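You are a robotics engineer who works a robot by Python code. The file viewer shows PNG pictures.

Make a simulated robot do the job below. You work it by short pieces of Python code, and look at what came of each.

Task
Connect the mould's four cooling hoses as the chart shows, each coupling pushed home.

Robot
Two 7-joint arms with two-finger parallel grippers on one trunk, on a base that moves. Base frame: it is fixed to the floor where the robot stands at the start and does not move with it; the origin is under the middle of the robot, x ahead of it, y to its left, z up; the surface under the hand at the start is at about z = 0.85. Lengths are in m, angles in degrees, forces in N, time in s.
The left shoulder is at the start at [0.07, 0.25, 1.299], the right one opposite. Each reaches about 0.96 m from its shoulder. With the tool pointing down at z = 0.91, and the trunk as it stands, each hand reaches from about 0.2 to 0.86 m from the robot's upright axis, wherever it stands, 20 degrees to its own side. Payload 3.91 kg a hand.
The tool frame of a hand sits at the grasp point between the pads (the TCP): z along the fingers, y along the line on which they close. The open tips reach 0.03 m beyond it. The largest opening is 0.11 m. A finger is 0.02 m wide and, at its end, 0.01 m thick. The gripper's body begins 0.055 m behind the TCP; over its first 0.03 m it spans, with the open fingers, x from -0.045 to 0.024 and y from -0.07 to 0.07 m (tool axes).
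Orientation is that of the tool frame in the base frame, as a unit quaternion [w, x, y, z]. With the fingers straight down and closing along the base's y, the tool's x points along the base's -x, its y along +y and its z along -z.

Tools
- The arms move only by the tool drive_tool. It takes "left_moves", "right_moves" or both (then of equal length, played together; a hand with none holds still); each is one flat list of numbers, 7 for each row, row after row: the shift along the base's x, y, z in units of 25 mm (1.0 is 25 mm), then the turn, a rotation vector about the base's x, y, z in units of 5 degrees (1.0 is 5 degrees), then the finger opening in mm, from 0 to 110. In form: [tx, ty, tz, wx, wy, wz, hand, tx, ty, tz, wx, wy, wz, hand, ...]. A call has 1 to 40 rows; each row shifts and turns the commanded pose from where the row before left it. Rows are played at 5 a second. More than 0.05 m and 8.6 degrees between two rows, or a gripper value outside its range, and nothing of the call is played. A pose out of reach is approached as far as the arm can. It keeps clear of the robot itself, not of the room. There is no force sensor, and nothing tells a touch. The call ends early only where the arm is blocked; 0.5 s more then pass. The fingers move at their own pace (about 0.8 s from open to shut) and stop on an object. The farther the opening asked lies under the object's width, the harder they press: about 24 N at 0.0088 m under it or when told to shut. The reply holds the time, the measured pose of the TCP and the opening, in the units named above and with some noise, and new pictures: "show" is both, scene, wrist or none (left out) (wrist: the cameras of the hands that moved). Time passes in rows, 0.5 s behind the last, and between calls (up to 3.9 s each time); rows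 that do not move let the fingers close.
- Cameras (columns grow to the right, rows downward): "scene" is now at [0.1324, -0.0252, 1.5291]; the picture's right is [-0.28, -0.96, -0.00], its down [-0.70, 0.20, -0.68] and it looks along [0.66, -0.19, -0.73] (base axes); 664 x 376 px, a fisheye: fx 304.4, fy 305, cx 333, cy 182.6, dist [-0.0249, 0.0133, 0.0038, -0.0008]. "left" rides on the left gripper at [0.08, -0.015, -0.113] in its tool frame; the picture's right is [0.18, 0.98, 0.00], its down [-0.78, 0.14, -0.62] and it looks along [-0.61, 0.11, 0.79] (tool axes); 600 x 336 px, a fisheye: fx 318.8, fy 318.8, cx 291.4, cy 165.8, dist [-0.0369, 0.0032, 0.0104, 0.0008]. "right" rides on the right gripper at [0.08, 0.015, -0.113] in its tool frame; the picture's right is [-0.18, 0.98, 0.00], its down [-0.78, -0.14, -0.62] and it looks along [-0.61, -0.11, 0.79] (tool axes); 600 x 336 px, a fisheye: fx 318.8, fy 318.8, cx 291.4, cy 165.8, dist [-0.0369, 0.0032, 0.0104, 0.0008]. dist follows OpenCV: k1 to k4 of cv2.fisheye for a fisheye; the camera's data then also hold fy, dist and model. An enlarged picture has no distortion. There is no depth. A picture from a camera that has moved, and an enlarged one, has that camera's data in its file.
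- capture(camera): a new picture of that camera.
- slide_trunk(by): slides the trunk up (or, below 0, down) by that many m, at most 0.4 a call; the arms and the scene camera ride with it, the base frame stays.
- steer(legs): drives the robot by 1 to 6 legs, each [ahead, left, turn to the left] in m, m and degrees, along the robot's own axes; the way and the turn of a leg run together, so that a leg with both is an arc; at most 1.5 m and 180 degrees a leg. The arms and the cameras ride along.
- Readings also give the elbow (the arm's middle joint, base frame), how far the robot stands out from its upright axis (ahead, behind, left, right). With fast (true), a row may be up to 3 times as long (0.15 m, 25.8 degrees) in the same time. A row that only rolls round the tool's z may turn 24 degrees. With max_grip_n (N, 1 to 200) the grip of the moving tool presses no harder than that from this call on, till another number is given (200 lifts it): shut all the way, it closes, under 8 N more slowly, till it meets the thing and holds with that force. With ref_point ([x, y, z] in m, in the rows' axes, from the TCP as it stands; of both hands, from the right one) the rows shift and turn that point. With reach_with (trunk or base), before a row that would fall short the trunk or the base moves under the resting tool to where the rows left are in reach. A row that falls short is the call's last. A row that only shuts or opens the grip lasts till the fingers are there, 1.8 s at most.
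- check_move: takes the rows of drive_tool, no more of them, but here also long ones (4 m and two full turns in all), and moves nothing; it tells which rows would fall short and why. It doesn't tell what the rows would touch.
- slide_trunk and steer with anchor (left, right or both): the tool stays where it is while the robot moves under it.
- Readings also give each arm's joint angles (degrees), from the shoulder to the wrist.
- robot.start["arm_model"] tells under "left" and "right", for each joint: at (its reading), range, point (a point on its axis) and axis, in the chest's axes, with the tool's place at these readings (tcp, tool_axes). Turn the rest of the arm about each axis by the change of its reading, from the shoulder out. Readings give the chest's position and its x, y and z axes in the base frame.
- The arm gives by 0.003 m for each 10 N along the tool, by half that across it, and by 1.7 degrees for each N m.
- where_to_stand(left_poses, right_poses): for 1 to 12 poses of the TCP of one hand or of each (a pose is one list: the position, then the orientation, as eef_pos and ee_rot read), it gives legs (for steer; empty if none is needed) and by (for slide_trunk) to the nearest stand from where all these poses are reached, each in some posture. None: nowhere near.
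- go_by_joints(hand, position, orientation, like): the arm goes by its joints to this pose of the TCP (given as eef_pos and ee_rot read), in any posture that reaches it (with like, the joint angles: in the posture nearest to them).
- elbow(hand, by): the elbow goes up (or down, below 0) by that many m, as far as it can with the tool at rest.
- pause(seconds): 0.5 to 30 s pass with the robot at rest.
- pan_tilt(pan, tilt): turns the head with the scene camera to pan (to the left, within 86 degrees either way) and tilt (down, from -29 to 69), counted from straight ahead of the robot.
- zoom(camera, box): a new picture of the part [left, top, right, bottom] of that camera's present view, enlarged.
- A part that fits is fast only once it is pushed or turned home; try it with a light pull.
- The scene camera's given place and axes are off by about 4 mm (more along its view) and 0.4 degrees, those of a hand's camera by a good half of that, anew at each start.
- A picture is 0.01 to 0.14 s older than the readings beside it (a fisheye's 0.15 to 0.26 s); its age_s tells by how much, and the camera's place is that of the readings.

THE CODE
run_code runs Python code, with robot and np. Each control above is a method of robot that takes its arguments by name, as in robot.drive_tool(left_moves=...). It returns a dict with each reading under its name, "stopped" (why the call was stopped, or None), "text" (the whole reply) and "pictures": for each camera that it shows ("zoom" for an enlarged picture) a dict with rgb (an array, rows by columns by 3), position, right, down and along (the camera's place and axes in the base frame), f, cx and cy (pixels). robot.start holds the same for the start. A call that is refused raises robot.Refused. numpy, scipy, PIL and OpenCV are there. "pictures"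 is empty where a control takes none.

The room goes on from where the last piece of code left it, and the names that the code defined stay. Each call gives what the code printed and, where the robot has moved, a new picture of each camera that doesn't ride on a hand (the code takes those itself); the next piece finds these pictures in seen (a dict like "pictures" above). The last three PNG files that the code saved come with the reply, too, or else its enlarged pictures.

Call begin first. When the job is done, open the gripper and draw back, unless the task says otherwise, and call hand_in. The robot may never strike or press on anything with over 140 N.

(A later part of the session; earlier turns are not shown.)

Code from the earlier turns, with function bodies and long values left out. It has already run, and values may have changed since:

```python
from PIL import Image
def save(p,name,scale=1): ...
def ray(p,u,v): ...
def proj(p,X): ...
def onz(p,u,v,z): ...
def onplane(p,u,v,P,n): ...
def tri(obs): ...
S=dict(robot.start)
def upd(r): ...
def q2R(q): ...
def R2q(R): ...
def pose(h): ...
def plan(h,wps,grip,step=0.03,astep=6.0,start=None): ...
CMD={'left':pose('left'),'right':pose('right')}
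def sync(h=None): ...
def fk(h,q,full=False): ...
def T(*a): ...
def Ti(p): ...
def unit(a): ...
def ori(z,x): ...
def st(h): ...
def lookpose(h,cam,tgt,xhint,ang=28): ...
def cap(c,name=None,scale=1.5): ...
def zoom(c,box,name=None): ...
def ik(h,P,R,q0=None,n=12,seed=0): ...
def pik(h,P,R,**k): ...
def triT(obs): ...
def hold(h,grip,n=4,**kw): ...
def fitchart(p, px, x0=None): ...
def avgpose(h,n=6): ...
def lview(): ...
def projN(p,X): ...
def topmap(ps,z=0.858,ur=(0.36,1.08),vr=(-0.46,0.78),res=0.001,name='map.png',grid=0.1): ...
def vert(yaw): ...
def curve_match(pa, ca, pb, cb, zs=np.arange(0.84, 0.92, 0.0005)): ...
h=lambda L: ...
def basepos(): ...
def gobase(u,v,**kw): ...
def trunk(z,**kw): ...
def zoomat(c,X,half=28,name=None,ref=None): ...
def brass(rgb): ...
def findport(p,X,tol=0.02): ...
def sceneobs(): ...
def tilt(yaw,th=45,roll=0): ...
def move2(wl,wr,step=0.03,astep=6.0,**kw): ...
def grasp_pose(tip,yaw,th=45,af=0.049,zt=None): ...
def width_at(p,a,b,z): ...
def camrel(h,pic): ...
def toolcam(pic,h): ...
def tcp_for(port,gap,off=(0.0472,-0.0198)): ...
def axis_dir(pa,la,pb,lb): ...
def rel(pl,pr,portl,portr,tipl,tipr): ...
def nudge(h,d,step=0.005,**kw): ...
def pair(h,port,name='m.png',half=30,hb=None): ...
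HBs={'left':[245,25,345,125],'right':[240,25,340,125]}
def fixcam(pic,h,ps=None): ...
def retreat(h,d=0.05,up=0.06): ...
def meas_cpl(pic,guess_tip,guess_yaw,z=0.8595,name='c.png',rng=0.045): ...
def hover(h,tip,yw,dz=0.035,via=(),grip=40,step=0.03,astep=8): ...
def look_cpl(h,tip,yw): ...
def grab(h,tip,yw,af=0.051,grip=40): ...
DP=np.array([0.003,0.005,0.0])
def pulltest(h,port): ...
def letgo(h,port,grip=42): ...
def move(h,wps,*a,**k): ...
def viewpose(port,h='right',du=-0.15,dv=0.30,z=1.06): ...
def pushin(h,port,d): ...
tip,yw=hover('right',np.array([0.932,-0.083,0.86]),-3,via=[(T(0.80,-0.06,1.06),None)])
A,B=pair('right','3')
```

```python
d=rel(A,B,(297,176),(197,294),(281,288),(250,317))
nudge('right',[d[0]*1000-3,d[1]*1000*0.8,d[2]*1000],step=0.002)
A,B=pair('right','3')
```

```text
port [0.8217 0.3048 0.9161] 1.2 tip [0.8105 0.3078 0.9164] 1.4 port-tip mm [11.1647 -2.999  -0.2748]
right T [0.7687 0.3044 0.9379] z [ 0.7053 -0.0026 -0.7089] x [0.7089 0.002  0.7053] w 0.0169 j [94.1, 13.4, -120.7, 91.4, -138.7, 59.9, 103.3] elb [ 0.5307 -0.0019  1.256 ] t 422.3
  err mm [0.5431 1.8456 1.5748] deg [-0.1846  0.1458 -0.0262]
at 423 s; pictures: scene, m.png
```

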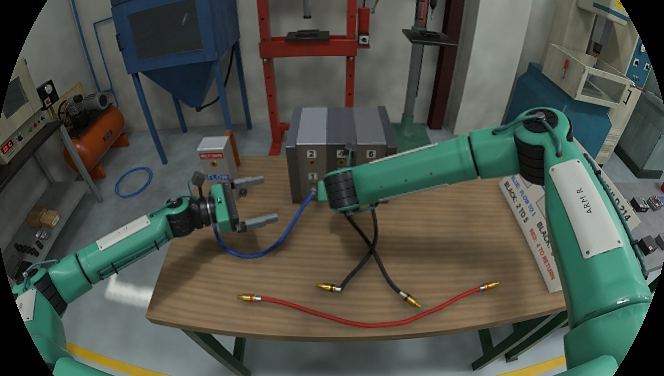

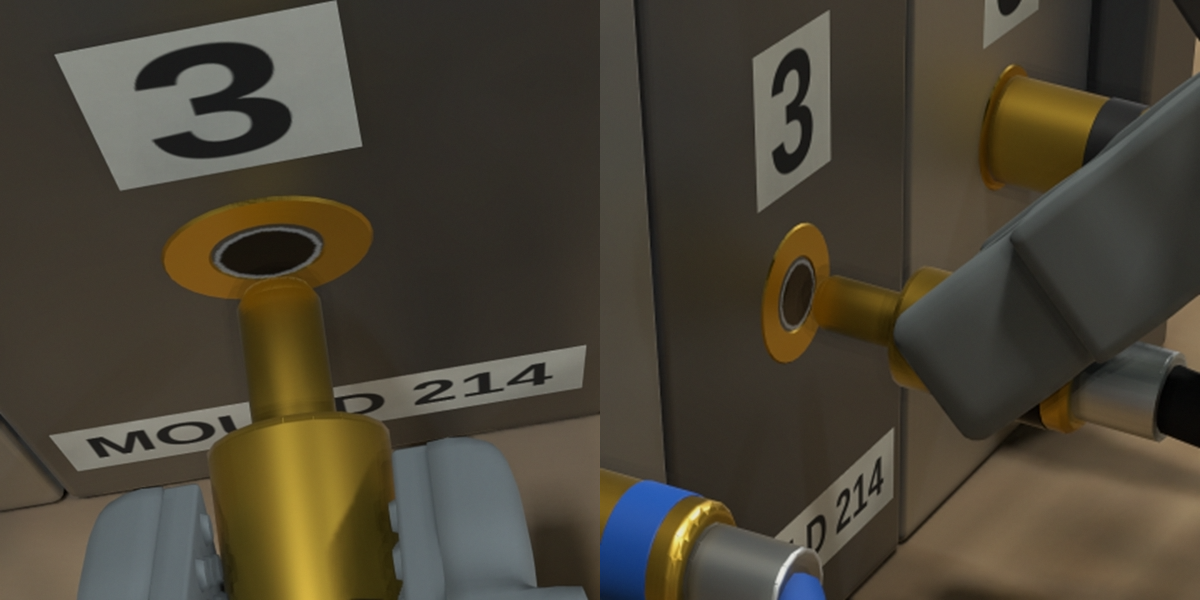

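```python
d=rel(A,B,(268,249),(197,294),(281,288),(218,301))
pushin('right','3',d)
```

```text
port [0.8224 0.3043 0.9159] 0.1 tip [0.8188 0.3037 0.9153] 0.6 port-tip mm [3.6427 0.6543 0.6393]
right T [0.7773 0.3033 0.9365] z [ 0.6996 -0.0039 -0.7145] x [0.7145 0.0029 0.6996] w 0.0169 j [93.9, 13.1, -120.3, 89.5, -137.4, 58.9, 101.5] elb [0.5288 0.0003 1.2578] t 424.7
  err mm [-1.0249  0.0886 -0.4645] deg [-0.2759  0.6044 -0.0397]
right T [0.7881 0.3045 0.9384] z [ 0.6941 -0.0011 -0.7199] x [0.7199 0.0026 0.6941] w 0.0169 j [93.5, 12.7, -119.9, 86.9, -136.0, 57.4, 99.3] elb [0.5331 0.0014 1.2511] t 427.9
  err mm [-6.2303  1.2045  1.4355] deg [-0.1472  1.0427  0.0619]
at 429 s; pictures: scene, m1.png, m2.png
```

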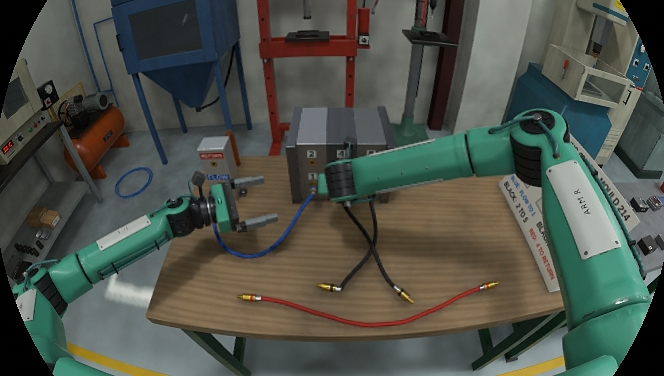

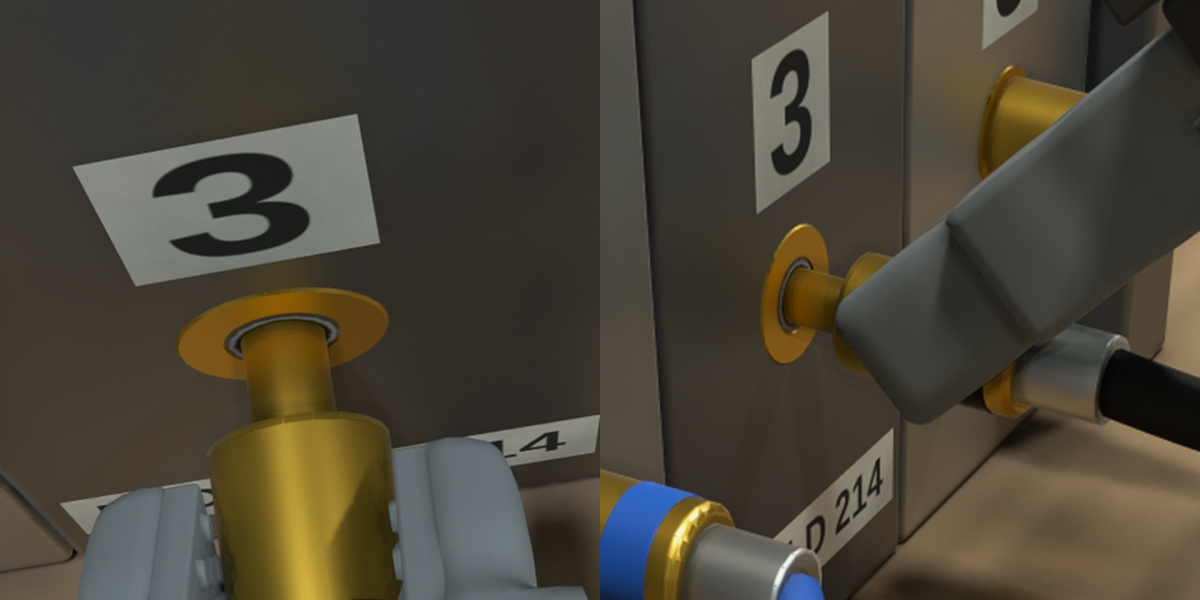

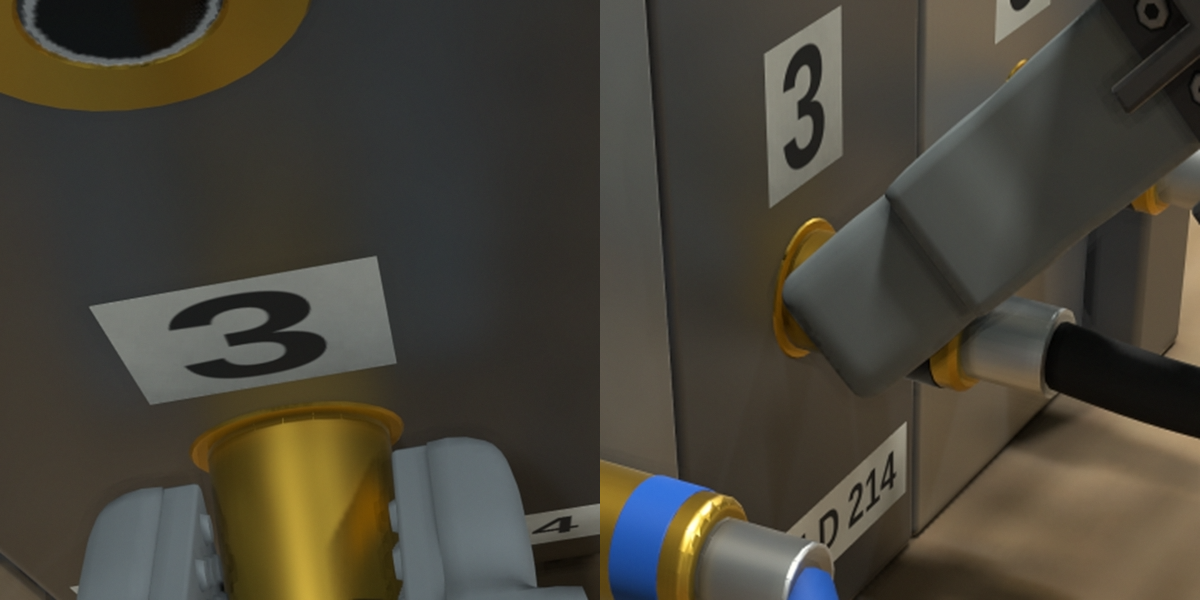

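```python
pulltest('right','3'); letgo('right','3')
move('right',[(T(0.62,0.0,1.22),None)],step=0.035,quiet=True)
move('left',[(T(0.66,0.55,1.12),None),(T(0.60,0.55,1.15),tilt(-90))],grip=40,step=0.03,astep=7)
upd(robot.pause(seconds=0.5))
zs=zoom('scene',[270,160,450,340],'z1.png')
topmap([cap('scene'),zs],ur=(0.38,0.9),vr=(-0.15,0.65),res=0.0008);
```

```text
right T [0.789  0.3042 0.937 ] z [ 0.7071 -0.0024 -0.7071] x [0.7071 0.0014 0.7071] w 0.0169 j [93.4, 12.9, -119.9, 87.9, -137.9, 58.5, 100.8] elb [ 0.5332 -0.0001  1.2505] t 429.8
  err mm [5.4687 0.9563 0.0355] deg [-0.1554 -0.001  -0.0383]
right T [0.7883 0.3053 0.9382] z [ 0.7099 -0.0002 -0.7043] x [0.7043 0.0048 0.7099] w 0.0418 j [93.3, 12.9, -119.8, 87.7, -138.1, 58.3, 100.6] elb [0.5268 0.0007 1.2506] t 432.4
right T [0.7507 0.3047 1.0329] z [ 0.7087 -0.0038 -0.7055] x [0.7056 0.0021 0.7086] w 0.0418 j [102.7, 16.3, -116.6, 99.0, -130.9, 64.8, 99.6] elb [ 0.5213 -0.0236  1.3168] t 434.5
  err mm [-1.5674  1.3982  0.5801] deg [-0.2385 -0.1254 -0.0727]
left T [0.6008 0.5518 1.1496] z [ 0.0008 -0.7052 -0.709 ] x [ 0.0012 -0.709   0.7052] w 0.0402 j [91.3, 66.0, -83.8, 110.3, -53.6, 65.5, -50.7] elb [0.3249 0.9293 1.2399] t 441.8
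  err mm [ 0.7634  1.8059 -0.4   ] deg [0.1516 0.0141 0.0807]
at 442 s; pictures: scene, z0.png, z1.png, map.png
```

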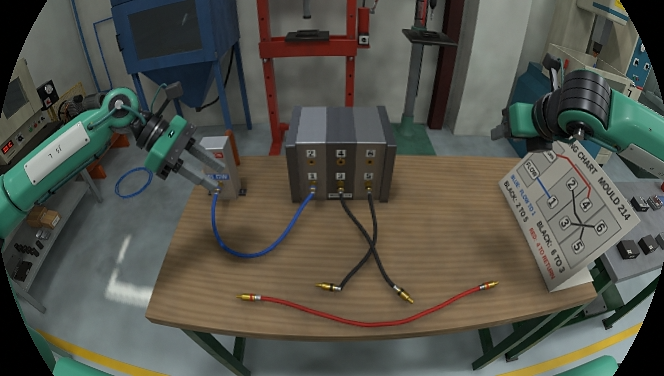

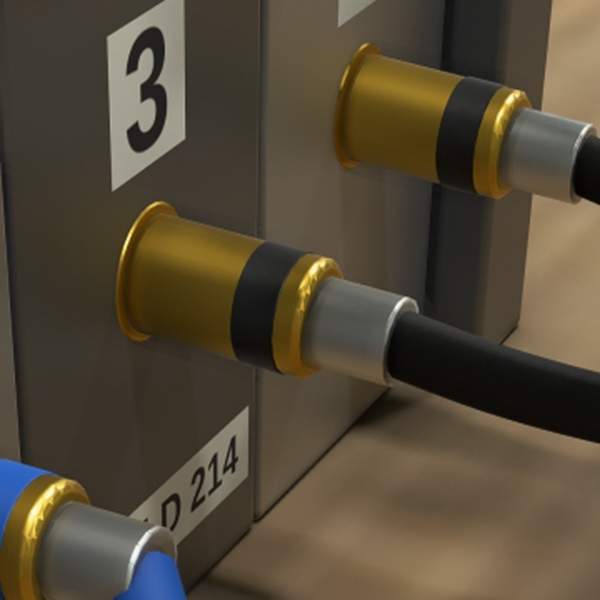

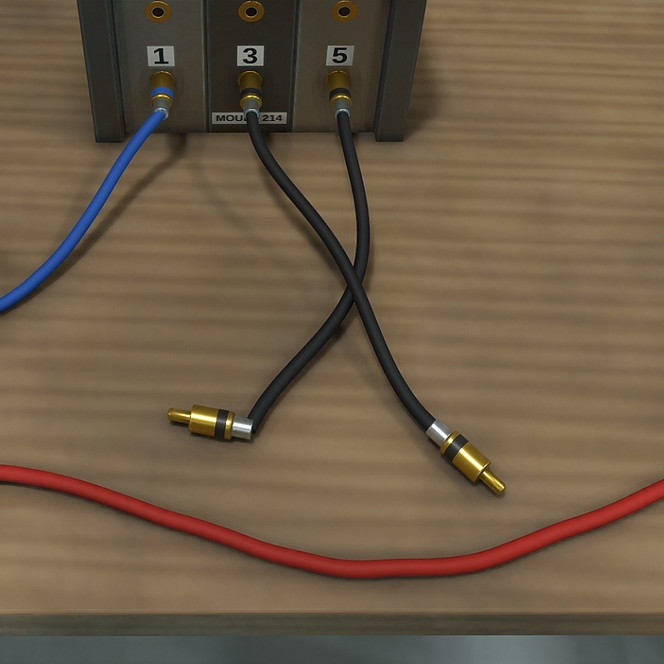

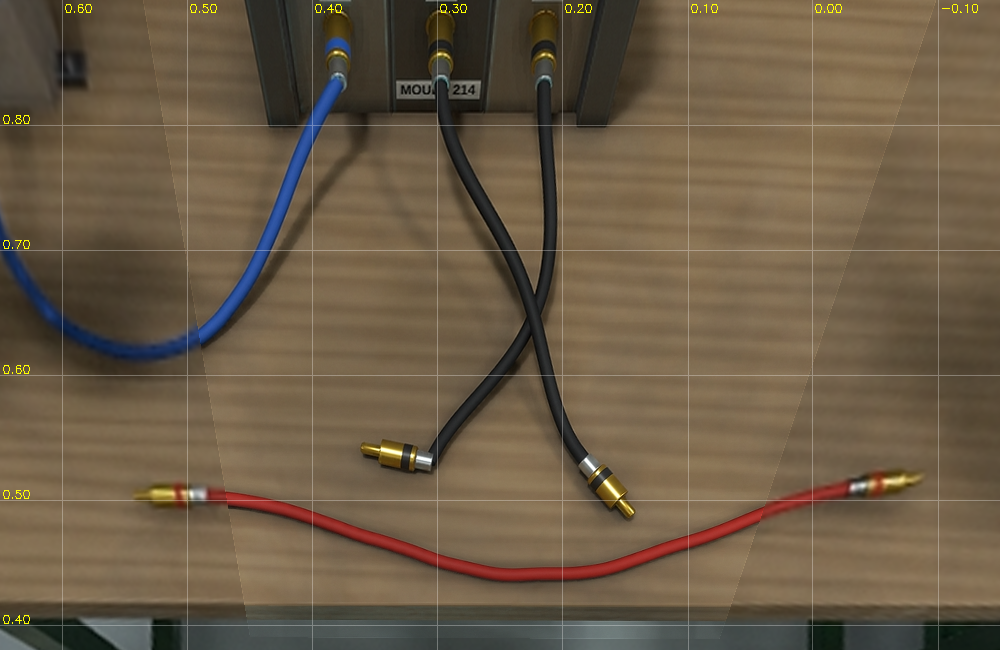

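```python
tipB=Ti(onz(zs,501,491,0.8595)); rearB=Ti(onz(zs,433,428,0.8595)); d=tipB-rearB; ywB=np.degrees(np.arctan2(d[1],d[0])); print(tipB,ywB)
tipA=Ti(onz(zs,168,414,0.8595)); rearA=Ti(onz(zs,252,429,0.8595)); d=tipA-rearA; ywA=np.degrees(np.arctan2(d[1],d[0])); print(tipA,ywA)
gobase(0.06,0.17); st('right')
gp,gR=grasp_pose(tipB,ywB)
path6=[(T(0.535,0.17,0.93),gR),(T(0.585,0.14,0.97),tilt(-90)),(T(0.67,0.15,1.0),tilt(-35)),(T(tcp_for('6',0.035,(0.05,-0.0198))+DP),tilt(0))]
rows,e,g=plan('left',[(T(gp+[0,0,0.1]),gR),(T(gp),gR)]+path6+[(T(tcp_for('6',-0.02,(0.05,-0.0198))+DP),None)],40,0.045,8.5); print(len(rows))
print(robot.check_move(left_moves=sum(rows[:40],[]))['text'])
```

```text
[0.487  0.1459 0.8595] -139.62850399743567
[0.5409 0.3612 0.8595] 78.97493292657855
base (array([0.0583, 0.1628]), 0.0) [0.588, 0.29, 0.683, 0.696]
right T [ 0.6107 -0.1531  1.2201] z [ 0.7032  0.0023 -0.711 ] x [0.711  0.0046 0.7032] w 0.0418 j [135.2, 68.9, -119.5, 128.8, -109.3, 67.4, 63.3] elb [ 0.2485 -0.4509  1.3419] t 444.8
32
every row is in reach
at 445 s; pictures: scene
```

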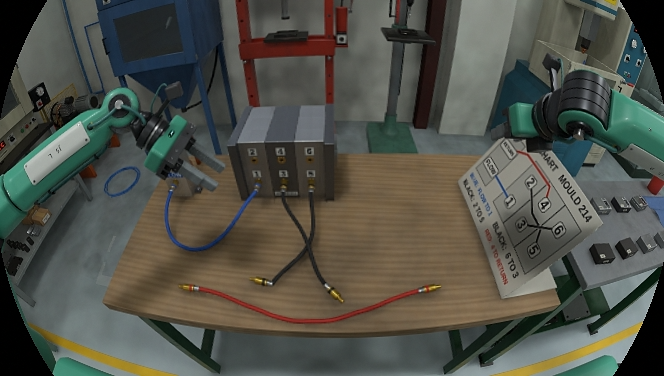

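```python
tip,yw=hover('left',tipB+[0.004,0.004,0],ywB,via=[(T(0.56,0.25,1.08),tilt(-125))])
l1=cap('left','l.png',1.5)
```

```text
left T [0.5415 0.1905 0.9137] z [-0.5365 -0.4579 -0.7089] x [-0.5371 -0.4628  0.7053] w 0.0402 j [71.6, 29.9, -92.6, 93.0, -61.1, 71.4, -86.4] elb [0.4702 0.5987 1.1234] t 448.5
  err mm [ 1.733  -0.7935 -0.8   ] deg [ 0.1982 -0.0249  0.2436]
coupling tip [0.4893 0.1467 0.8595] yaw -137.5 fill 0.9
at 449 s; pictures: scene, c.png, l.png
```

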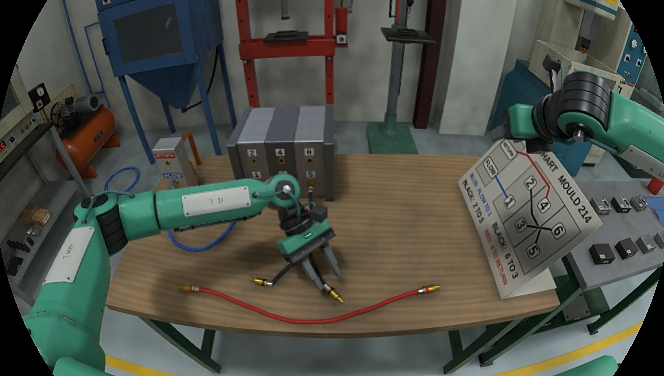

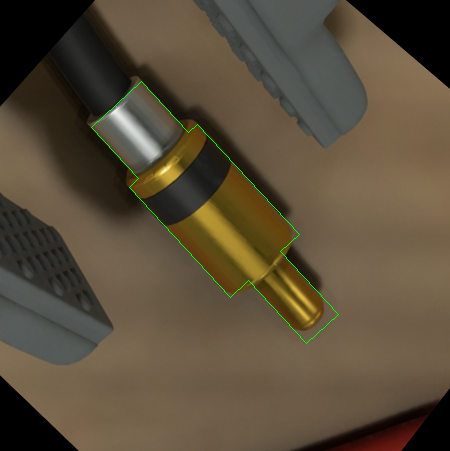

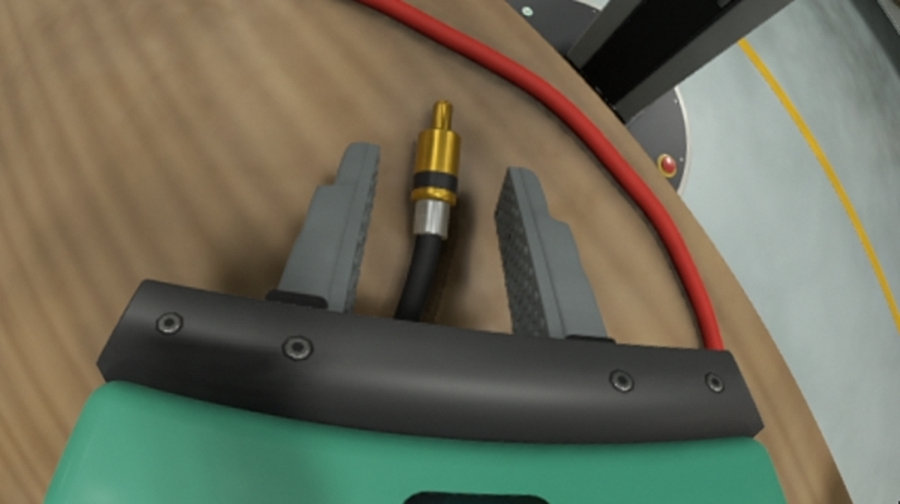

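```python
g0=grab('left',tip,yw,af=0.0505)
move('left',[(CMD['left'][0]+[0,0,0.02],None)]+path6,step=0.015,astep=5)
upd(robot.pause(seconds=0.5)); g1=zoom('left',HBs['left'])
Image.fromarray(np.hstack([g0['rgb'],g1['rgb']])).save('g.png')
P,R=viewpose('6','right',du=-0.16,dv=0.27,z=1.13); print(Ti(P))
rows,e,g=plan('right',[(T(0.66,-0.05,1.16),tilt(40,65)),(P,R)],110,0.03,7); print(robot.check_move(right_moves=sum(rows,[]))['text'])
```

```text
coupling tip [0.4886 0.1459 0.8595] yaw -137.4 fill 0.9
residual mm [-2.6814  0.1218  0.5   ]
left T [0.5243 0.1813 0.8799] z [-0.5259 -0.4771 -0.7042] x [-0.5186 -0.4764  0.71  ] w 0.0168 j [69.5, 29.3, -95.0, 93.4, -62.5, 66.6, -86.0] elb [0.4678 0.5958 1.109 ] t 453.2
left T [0.7355 0.2315 1.0081] z [ 0.7044  0.0054 -0.7098] x [0.7098 0.0008 0.7044] w 0.0164 j [77.8, 27.5, -89.0, 102.8, -146.2, 78.5, 81.1] elb [0.4837 0.5854 1.1641] t 460.9
  err mm [ 0.5013  1.4849 -1.2   ] deg [0.1877 0.22   0.2497]
[0.6999 0.0521 1.0399]
every row is in reach
at 461 s; pictures: scene, c.png, g.png
```

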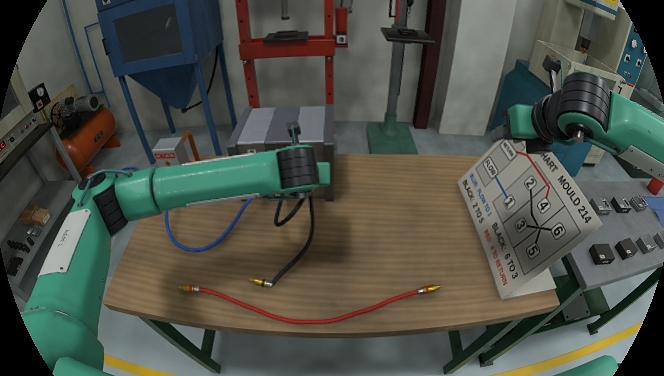

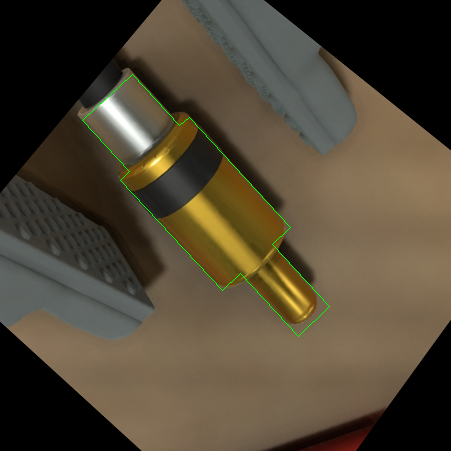

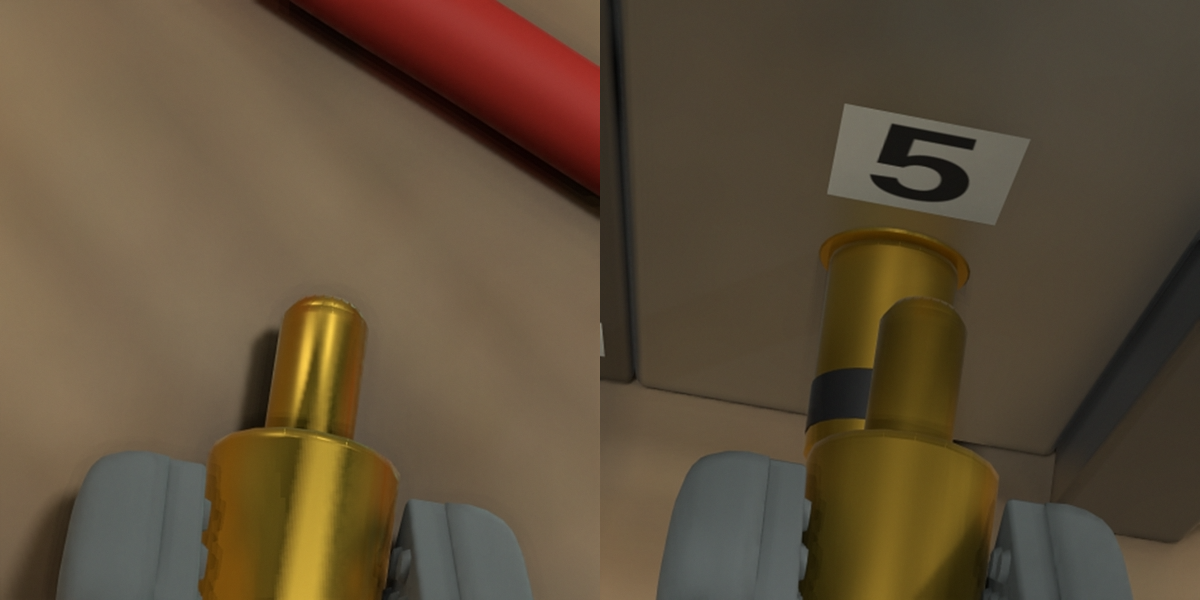

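```python
move('right',[(T(0.66,-0.05,1.16),tilt(40,65)),(P,R)],grip=110,step=0.03,astep=7)
move('left',[(T(tcp_for('6',0.011,(0.049,-0.0198))+DP+[0,0,0.002]),None)],step=0.005)
A,B=pair('left','6',half=36)
```

```text
right T [0.6999 0.0527 1.0367] z [ 0.4436  0.8929 -0.0769] x [-0.0809  0.1253  0.9888] w 0.11 j [76.3, 51.7, -99.6, 102.0, -141.5, -17.0, 28.9] elb [ 0.3839 -0.3852  1.1717] t 465.2
  err mm [ 0.0502  0.5519 -3.1568] deg [ 0.2349 -0.0445 -0.1497]
left T [0.7601 0.2313 1.0104] z [ 0.7044  0.0054 -0.7098] x [0.7098 0.0008 0.7044] w 0.0164 j [78.2, 26.4, -88.2, 98.3, -145.0, 76.2, 78.4] elb [0.4905 0.5773 1.1623] t 467.0
  err mm [ 0.0547  1.2643 -0.9   ] deg [0.1877 0.22   0.2497]
at 468 s; pictures: scene, m.png
```

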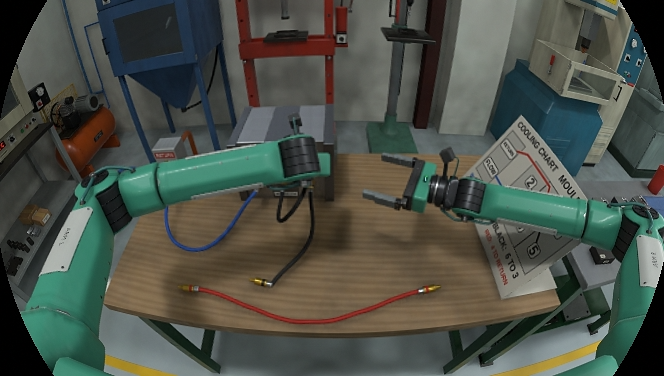

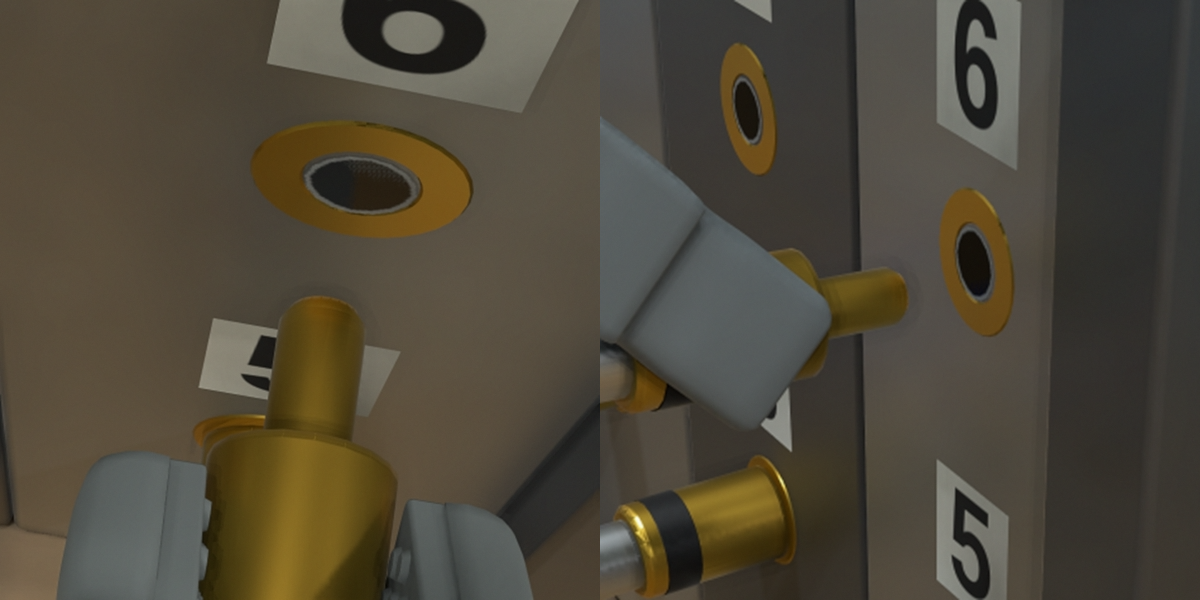

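```python
d=rel(A,B,(362,182),(375,262),(321,310),(299,293))
print(axis_dir(A,[(320,325),(297,560)],B,[(299,293),(2,375)]))
print(axis_dir(A,[(320,325),(297,560)],B,[(290,295),(232,307)]))
```

```text
port [0.8199 0.2293 0.9903] 0.8 tip [0.8079 0.2313 0.9876] 0.1 port-tip mm [11.9974 -1.9376  2.7558]
(array([ 0.9994,  0.0337, -0.0069]), 'yaw', np.float64(1.93), 'pitch up', np.float64(-0.4))
(array([ 0.9975,  0.0274, -0.0653]), 'yaw', np.float64(1.57), 'pitch up', np.float64(-3.75))
at 468 s; pictures: none, as the robot has not moved
```

```python
def turn_about_tip(h,Rn,d=(0,0,0),tipoff=(0.0205,0,0.048)):
    P,R=CMD[h]; tp=P+R.apply(tipoff); return move(h,[(tp-Rn.apply(tipoff)+T(np.array(d)/1000.),Rn)],step=0.002,astep=1,check=False)
turn_about_tip('left',tilt(0,46.5),[d[0]*1000-3.5,d[1]*1000*0.8,d[2]*1000])
A,B=pair('left','6',half=36)
```

```text
left T [0.7694 0.2291 1.0119] z [ 0.7247  0.003  -0.6891] x [ 0.6891 -0.0029  0.7247] w 0.0164 j [78.3, 25.8, -88.2, 97.2, -146.4, 75.3, 78.4] elb [0.4921 0.5741 1.1628] t 469.1
  err mm [ 1.399   0.6256 -0.8812] deg [0.239  0.0583 0.0073]
at 470 s; pictures: scene, m.png
```

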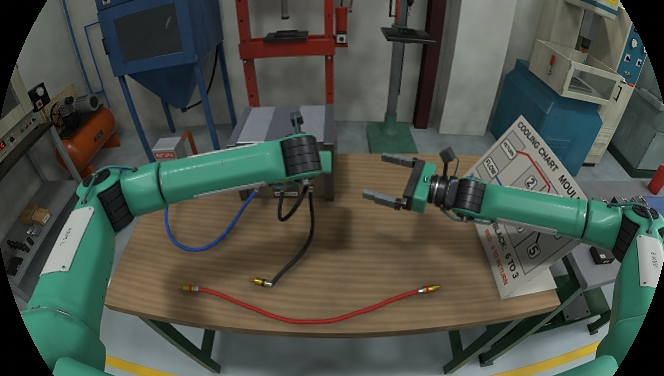

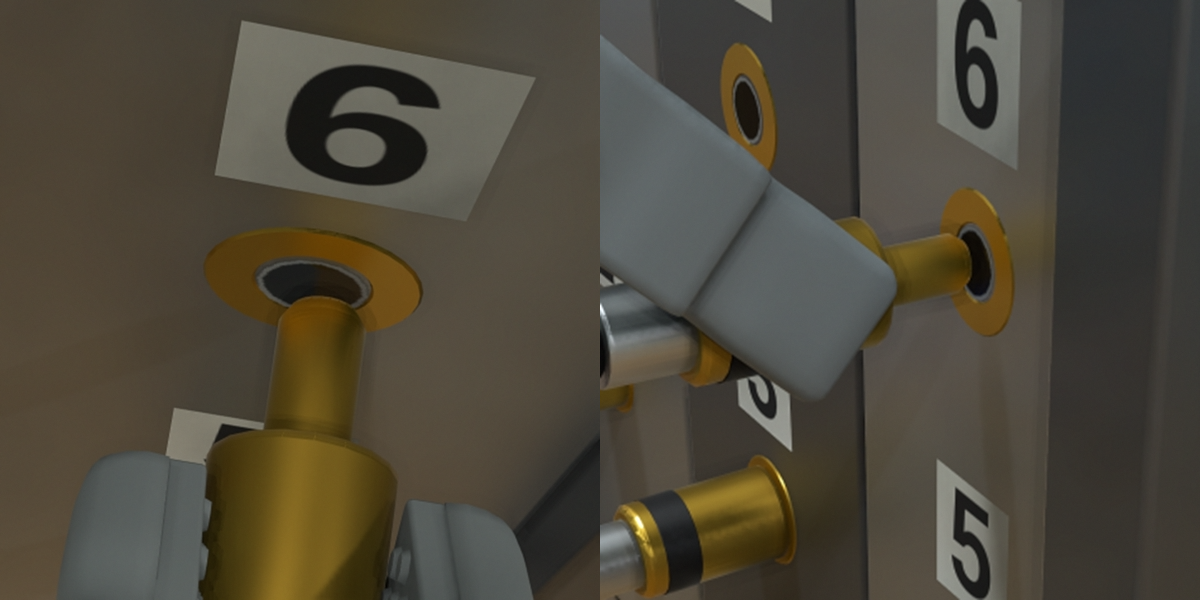

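```python
d=rel(A,B,(314,282),(375,262),(321,310),(364,259))
pushin('left','6',d*[1,0.8,0.8])
```

```text
port [0.8201 0.23   0.9901] 1.8 tip [0.8172 0.229  0.9914] 0.9 port-tip mm [ 2.9141  1.0605 -1.2632]
left T [0.7778 0.2298 1.0115] z [ 0.7226  0.0046 -0.6912] x [ 0.6912 -0.0032  0.7226] w 0.0164 j [78.2, 25.5, -88.1, 95.5, -146.1, 74.4, 77.5] elb [0.4905 0.5731 1.1646] t 471.6
  err mm [ 0.3326  0.529  -0.2706] deg [0.3128 0.2264 0.0633]
left T [0.7866 0.2288 1.0098] z [ 0.7131  0.0073 -0.701 ] x [ 0.701  -0.0009  0.7131] w 0.0167 j [78.6, 24.4, -88.5, 92.8, -144.7, 73.2, 76.4] elb [0.4935 0.5672 1.1636] t 474.4
  err mm [-6.8156 -0.4587 -1.9706] deg [0.3252 1.0111 0.2639]
at 475 s; pictures: scene, m1.png, m2.png
```

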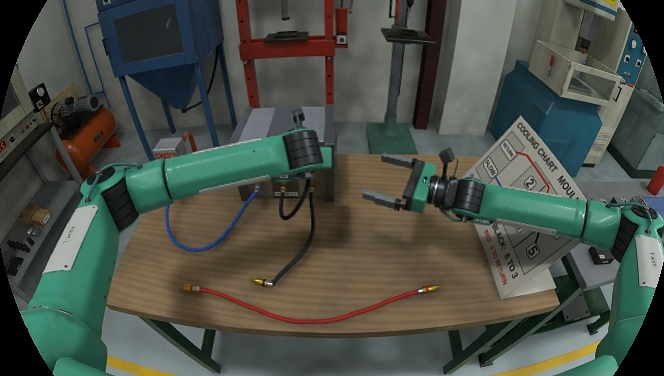

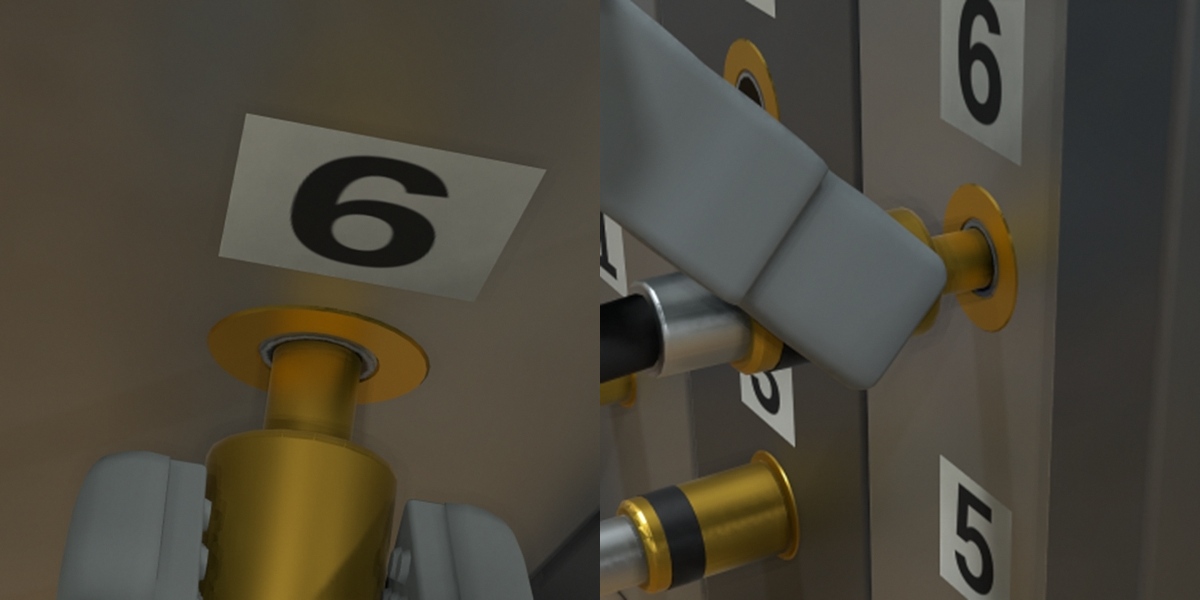

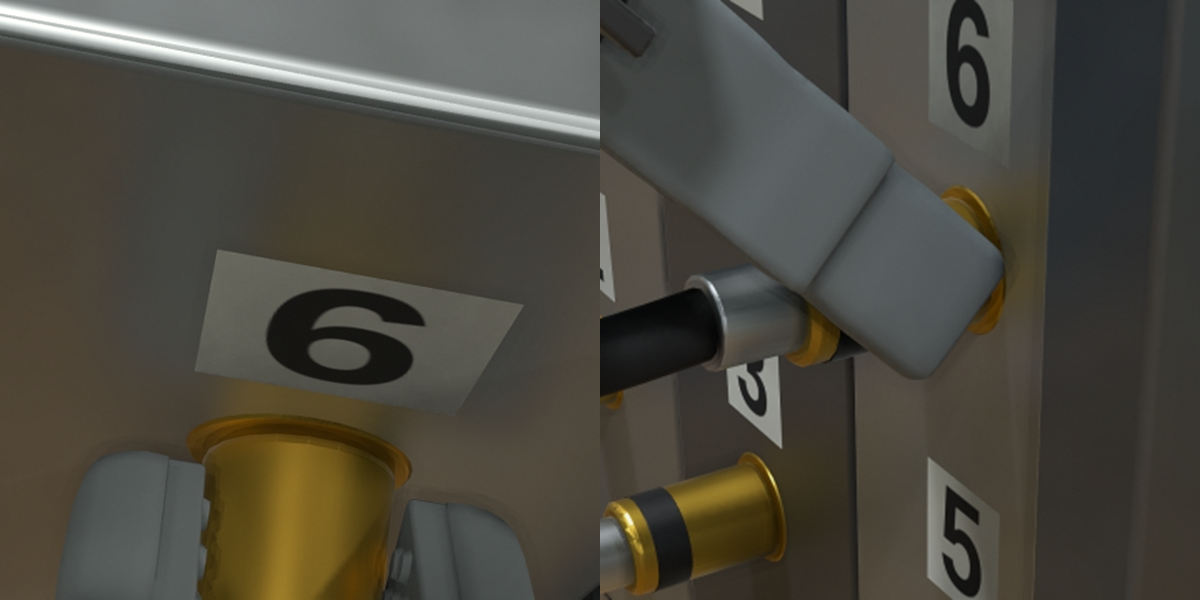

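```python
pulltest('left','6'); letgo('left','6')
r1=cap('right','r.png',1.5)
```

```text
left T [0.7897 0.2297 1.0106] z [ 0.7214  0.0042 -0.6925] x [ 0.6925 -0.003   0.7214] w 0.0166 j [78.4, 24.9, -88.4, 93.6, -145.8, 73.1, 77.0] elb [0.4929 0.5705 1.1647] t 476.1
  err mm [ 4.3311  0.3963 -1.1706] deg [0.2924 0.3298 0.0545]
left T [0.7894 0.229  1.0114] z [ 0.7258  0.0059 -0.6879] x [ 0.6879 -0.0021  0.7258] w 0.0415 j [78.4, 24.6, -88.5, 93.2, -146.2, 73.0, 77.0] elb [0.4946 0.5643 1.1664] t 478.5
left T [0.754  0.2299 1.1049] z [ 0.7258  0.0059 -0.6879] x [ 0.6879 -0.0021  0.7258] w 0.0415 j [85.4, 26.9, -84.2, 102.0, -138.6, 82.3, 76.1] elb [0.4953 0.581  1.2103] t 480.5
  err mm [ 0.8849  0.6479 -1.2884] deg [ 0.3184 -0.0333  0.1637]
at 481 s; pictures: scene, m1.png, z0.png, r.png
```

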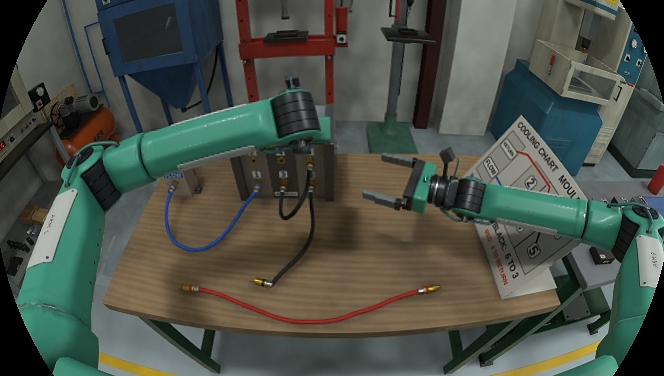

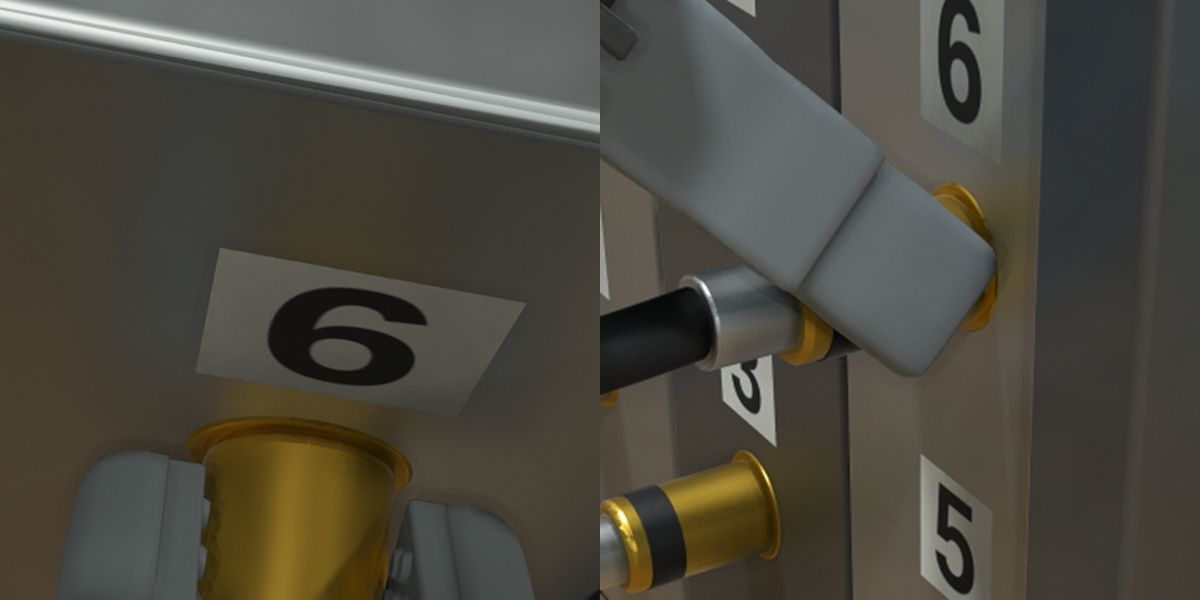

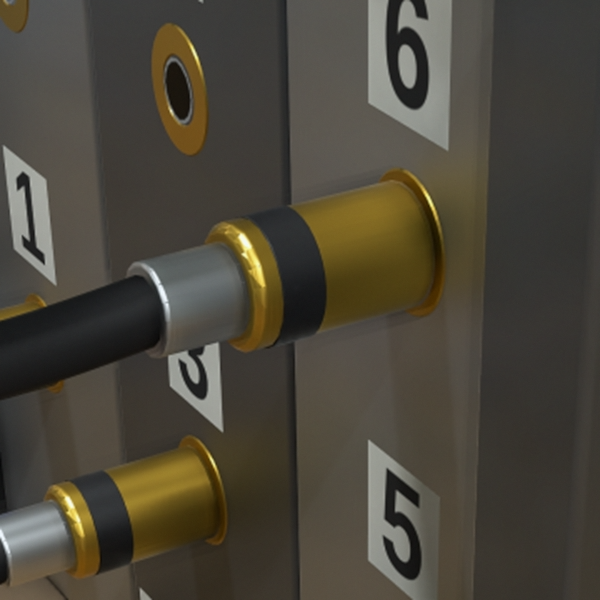

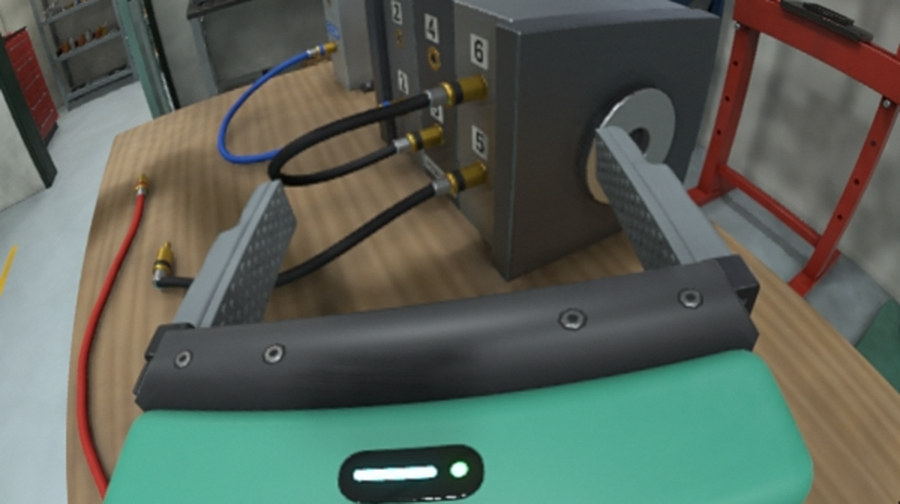

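```python
move('left',[(T(0.66,0.45,1.17),tilt(0))],step=0.03,quiet=True)
move('right',[(T(0.64,0.02,1.14),tilt(70,60))],grip=40,step=0.03,astep=7)
gobase(0.06,0.40)
tip,yw=hover('right',tipA+[0.004,0.004,0],ywA,via=[(T(0.53,0.28,1.1),tilt(ywA))])
r1=cap('right','r.png',1.5)
```

```text
right T [0.64   0.0198 1.1406] z [ 0.291   0.8187 -0.495 ] x [0.169  0.4653 0.8689] w 0.0398 j [133.1, 45.7, -147.3, 114.2, -161.9, -19.3, 80.4] elb [ 0.349  -0.3606  1.4209] t 486.0
  err mm [ 0.0275 -0.162   0.6   ] deg [0.3668 0.0509 0.3363]
base (array([0.0615, 0.408 ]), -0.1999999999999993) [0.629, 0.29, 0.67, 0.616]
CHECK: right hand would fall short: row 1, 2, 3, 4 (row 1: joint 3, 5 at its end (1 is at the shoulder); short by 0.024 m and 4.0 degrees; another posture of the arm reaches the last pose; with reach_with the robot looks for a place from which the rows are in reach)
Traceback (most recent call last):
  File "code82", line 5, in <module>
    tip,yw=hover('right',tipA+[0.004,0.004,0],ywA,via=[(T(0.53,0.28,1.1),tilt(ywA))])
           ~~~~~^^^^^^^^^^^^^^^^^^^^^^^^^^^^^^^^^^^^^^^^^^^^^^^^^^^^^^^^^^^^^^^^^^^^^
  File "code55", line 27, in hover
    r=move(h,list(via)+[(T(gp+[0,0,dz+0.04]-a*0.015),gR),(T(gp+[0,0,dz]-a*0.015),gR)],grip=grip,step=step,astep=astep)
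  File "code62", line 5, in move
    if r is None or r.get('stopped'): raise RuntimeError('move not made')
                                      ^^^^^^^^^^^^^^^^^^^^^^^^^^^^^^^^^^^
RuntimeError: move not made
at 489 s; pictures: scene
```

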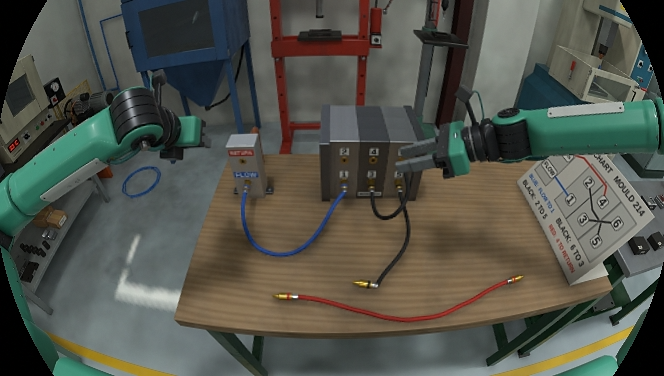

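```python
st('right')
wp=[(T(0.68,0.24,1.16),tilt(20,50)),(T(0.64,0.26,1.15),tilt(20,35)),(T(0.55,0.28,1.12),tilt(ywA))]
rows,e,g=plan('right',wp,40,0.03,6); print(robot.check_move(right_moves=sum(rows,[]))['text'])
pik('right',*wp[-1],n=6)
```

```text
right T [0.64   0.2582 1.1401] z [ 0.2923  0.8172 -0.4967] x [0.1706 0.4665 0.8679] w 0.0398 j [133.1, 45.7, -147.3, 114.1, -161.9, -19.3, 80.4] elb [ 0.3501 -0.1257  1.4221] t 488.9
right hand would fall short: row 2, 4, 5 (row 2: joint 3, 5 at its end (1 is at the shoulder); short by 0.004 m and 3.0 degrees; another posture of the arm reaches the last pose; with reach_with the robot looks for a place from which the rows are in reach)
   [ 60.  54. -52. 125. -85.  67. -15.] margin 19 elbow [ 0.35 -0.15  1.13]
   [ 77.  59. -72. 125. -79.  56. -17.] margin 19 elbow [ 0.35 -0.17  1.19]
   [-49. 130.  43. 125. 136. -25. 138.] margin 17 elbow [ 0.34 -0.14  1.4 ]
at 489 s; pictures: scene
```

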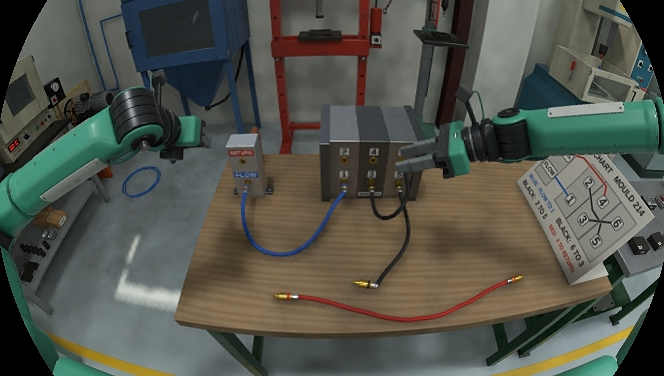

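```python
Pj,Rj=T(0.56,0.27,1.17),tilt(ywA)
sol=ik('right',Pj,Rj,q0=[95,55,-90,122,-72,55,-15],n=1)[0][0]; print(sol.round())
q0=np.array(S['right_joint angles']); zs_=[]
for s in np.linspace(0,1,9):
    p,M,pts=fk('right',q0+(sol-q0)*s,True); print(Ti(p).round(2),Ti(pts[3]).round(2)); zs_.append(p[2])
if min(zs_)>1.11:
    r=upd(robot.go_by_joints(hand='right',position=[float(x) for x in Pj],orientation=R2q(Rj),like=[float(x) for x in sol])); upd(robot.pause(seconds=0.5)); sync(); st('right')
```

```text
[ 83.  59. -71. 122. -73.  60. -18.]
[0.64 0.26 1.14] [ 0.35 -0.12  1.42]
[0.65 0.29 1.16] [ 0.36 -0.13  1.39]
[0.67 0.3  1.17] [ 0.37 -0.13  1.37]
[0.67 0.31 1.18] [ 0.38 -0.14  1.34]
[0.67 0.3  1.17] [ 0.38 -0.15  1.31]
[0.66 0.3  1.17] [ 0.38 -0.15  1.29]
[0.63 0.29 1.17] [ 0.37 -0.16  1.26]
[0.6  0.28 1.17] [ 0.36 -0.17  1.24]
[0.56 0.27 1.17] [ 0.35 -0.17  1.22]
right T [0.5601 0.2697 1.1695] z [ 0.1381  0.6959 -0.7047] x [0.1359 0.6915 0.7095] w 0.0398 j [87.8, 59.3, -74.4, 122.5, -71.0, 58.5, -17.6] elb [ 0.3538 -0.1749  1.2273] t 492.7
at 493 s; pictures: scene
```

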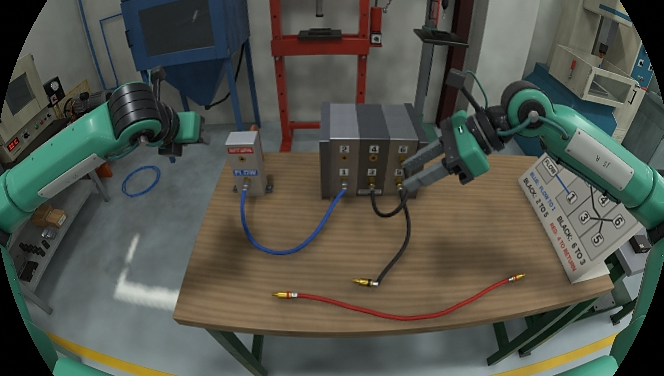

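```python
tip,yw=hover('right',tipA+[0.004,0.004,0],ywA)
r1=cap('right','r.png',1.5)
gp,gR=grasp_pose(tip,yw)
path2=[(T(0.585,0.365,0.915),tilt(55)),(T(0.66,0.405,0.98),tilt(20)),(T(tcp_for('2',0.035,(0.05,-0.0198))+DP+[0,0.003,0]),tilt(0))]
rows,e,g=plan('right',[(T(gp),gR)]+path2+[(T(tcp_for('2',-0.02,(0.05,-0.0198))+DP),None)],40,0.03,7); print(robot.check_move(right_moves=sum(rows,[]))['text'])
```

```text
right T [0.5362 0.3029 0.9154] z [ 0.1367  0.6929 -0.7079] x [0.135  0.6949 0.7063] w 0.0398 j [64.1, 54.5, -90.4, 120.5, -101.0, 35.7, -18.6] elb [ 0.3539 -0.158   1.1258] t 495.2
  err mm [3.4796 0.5609 0.9   ] deg [-0.0817 -0.0715 -0.0518]
coupling tip [0.5459 0.3688 0.8595] yaw 78.1 fill 0.8
every row is in reach
at 496 s; pictures: scene, c.png, r.png
```

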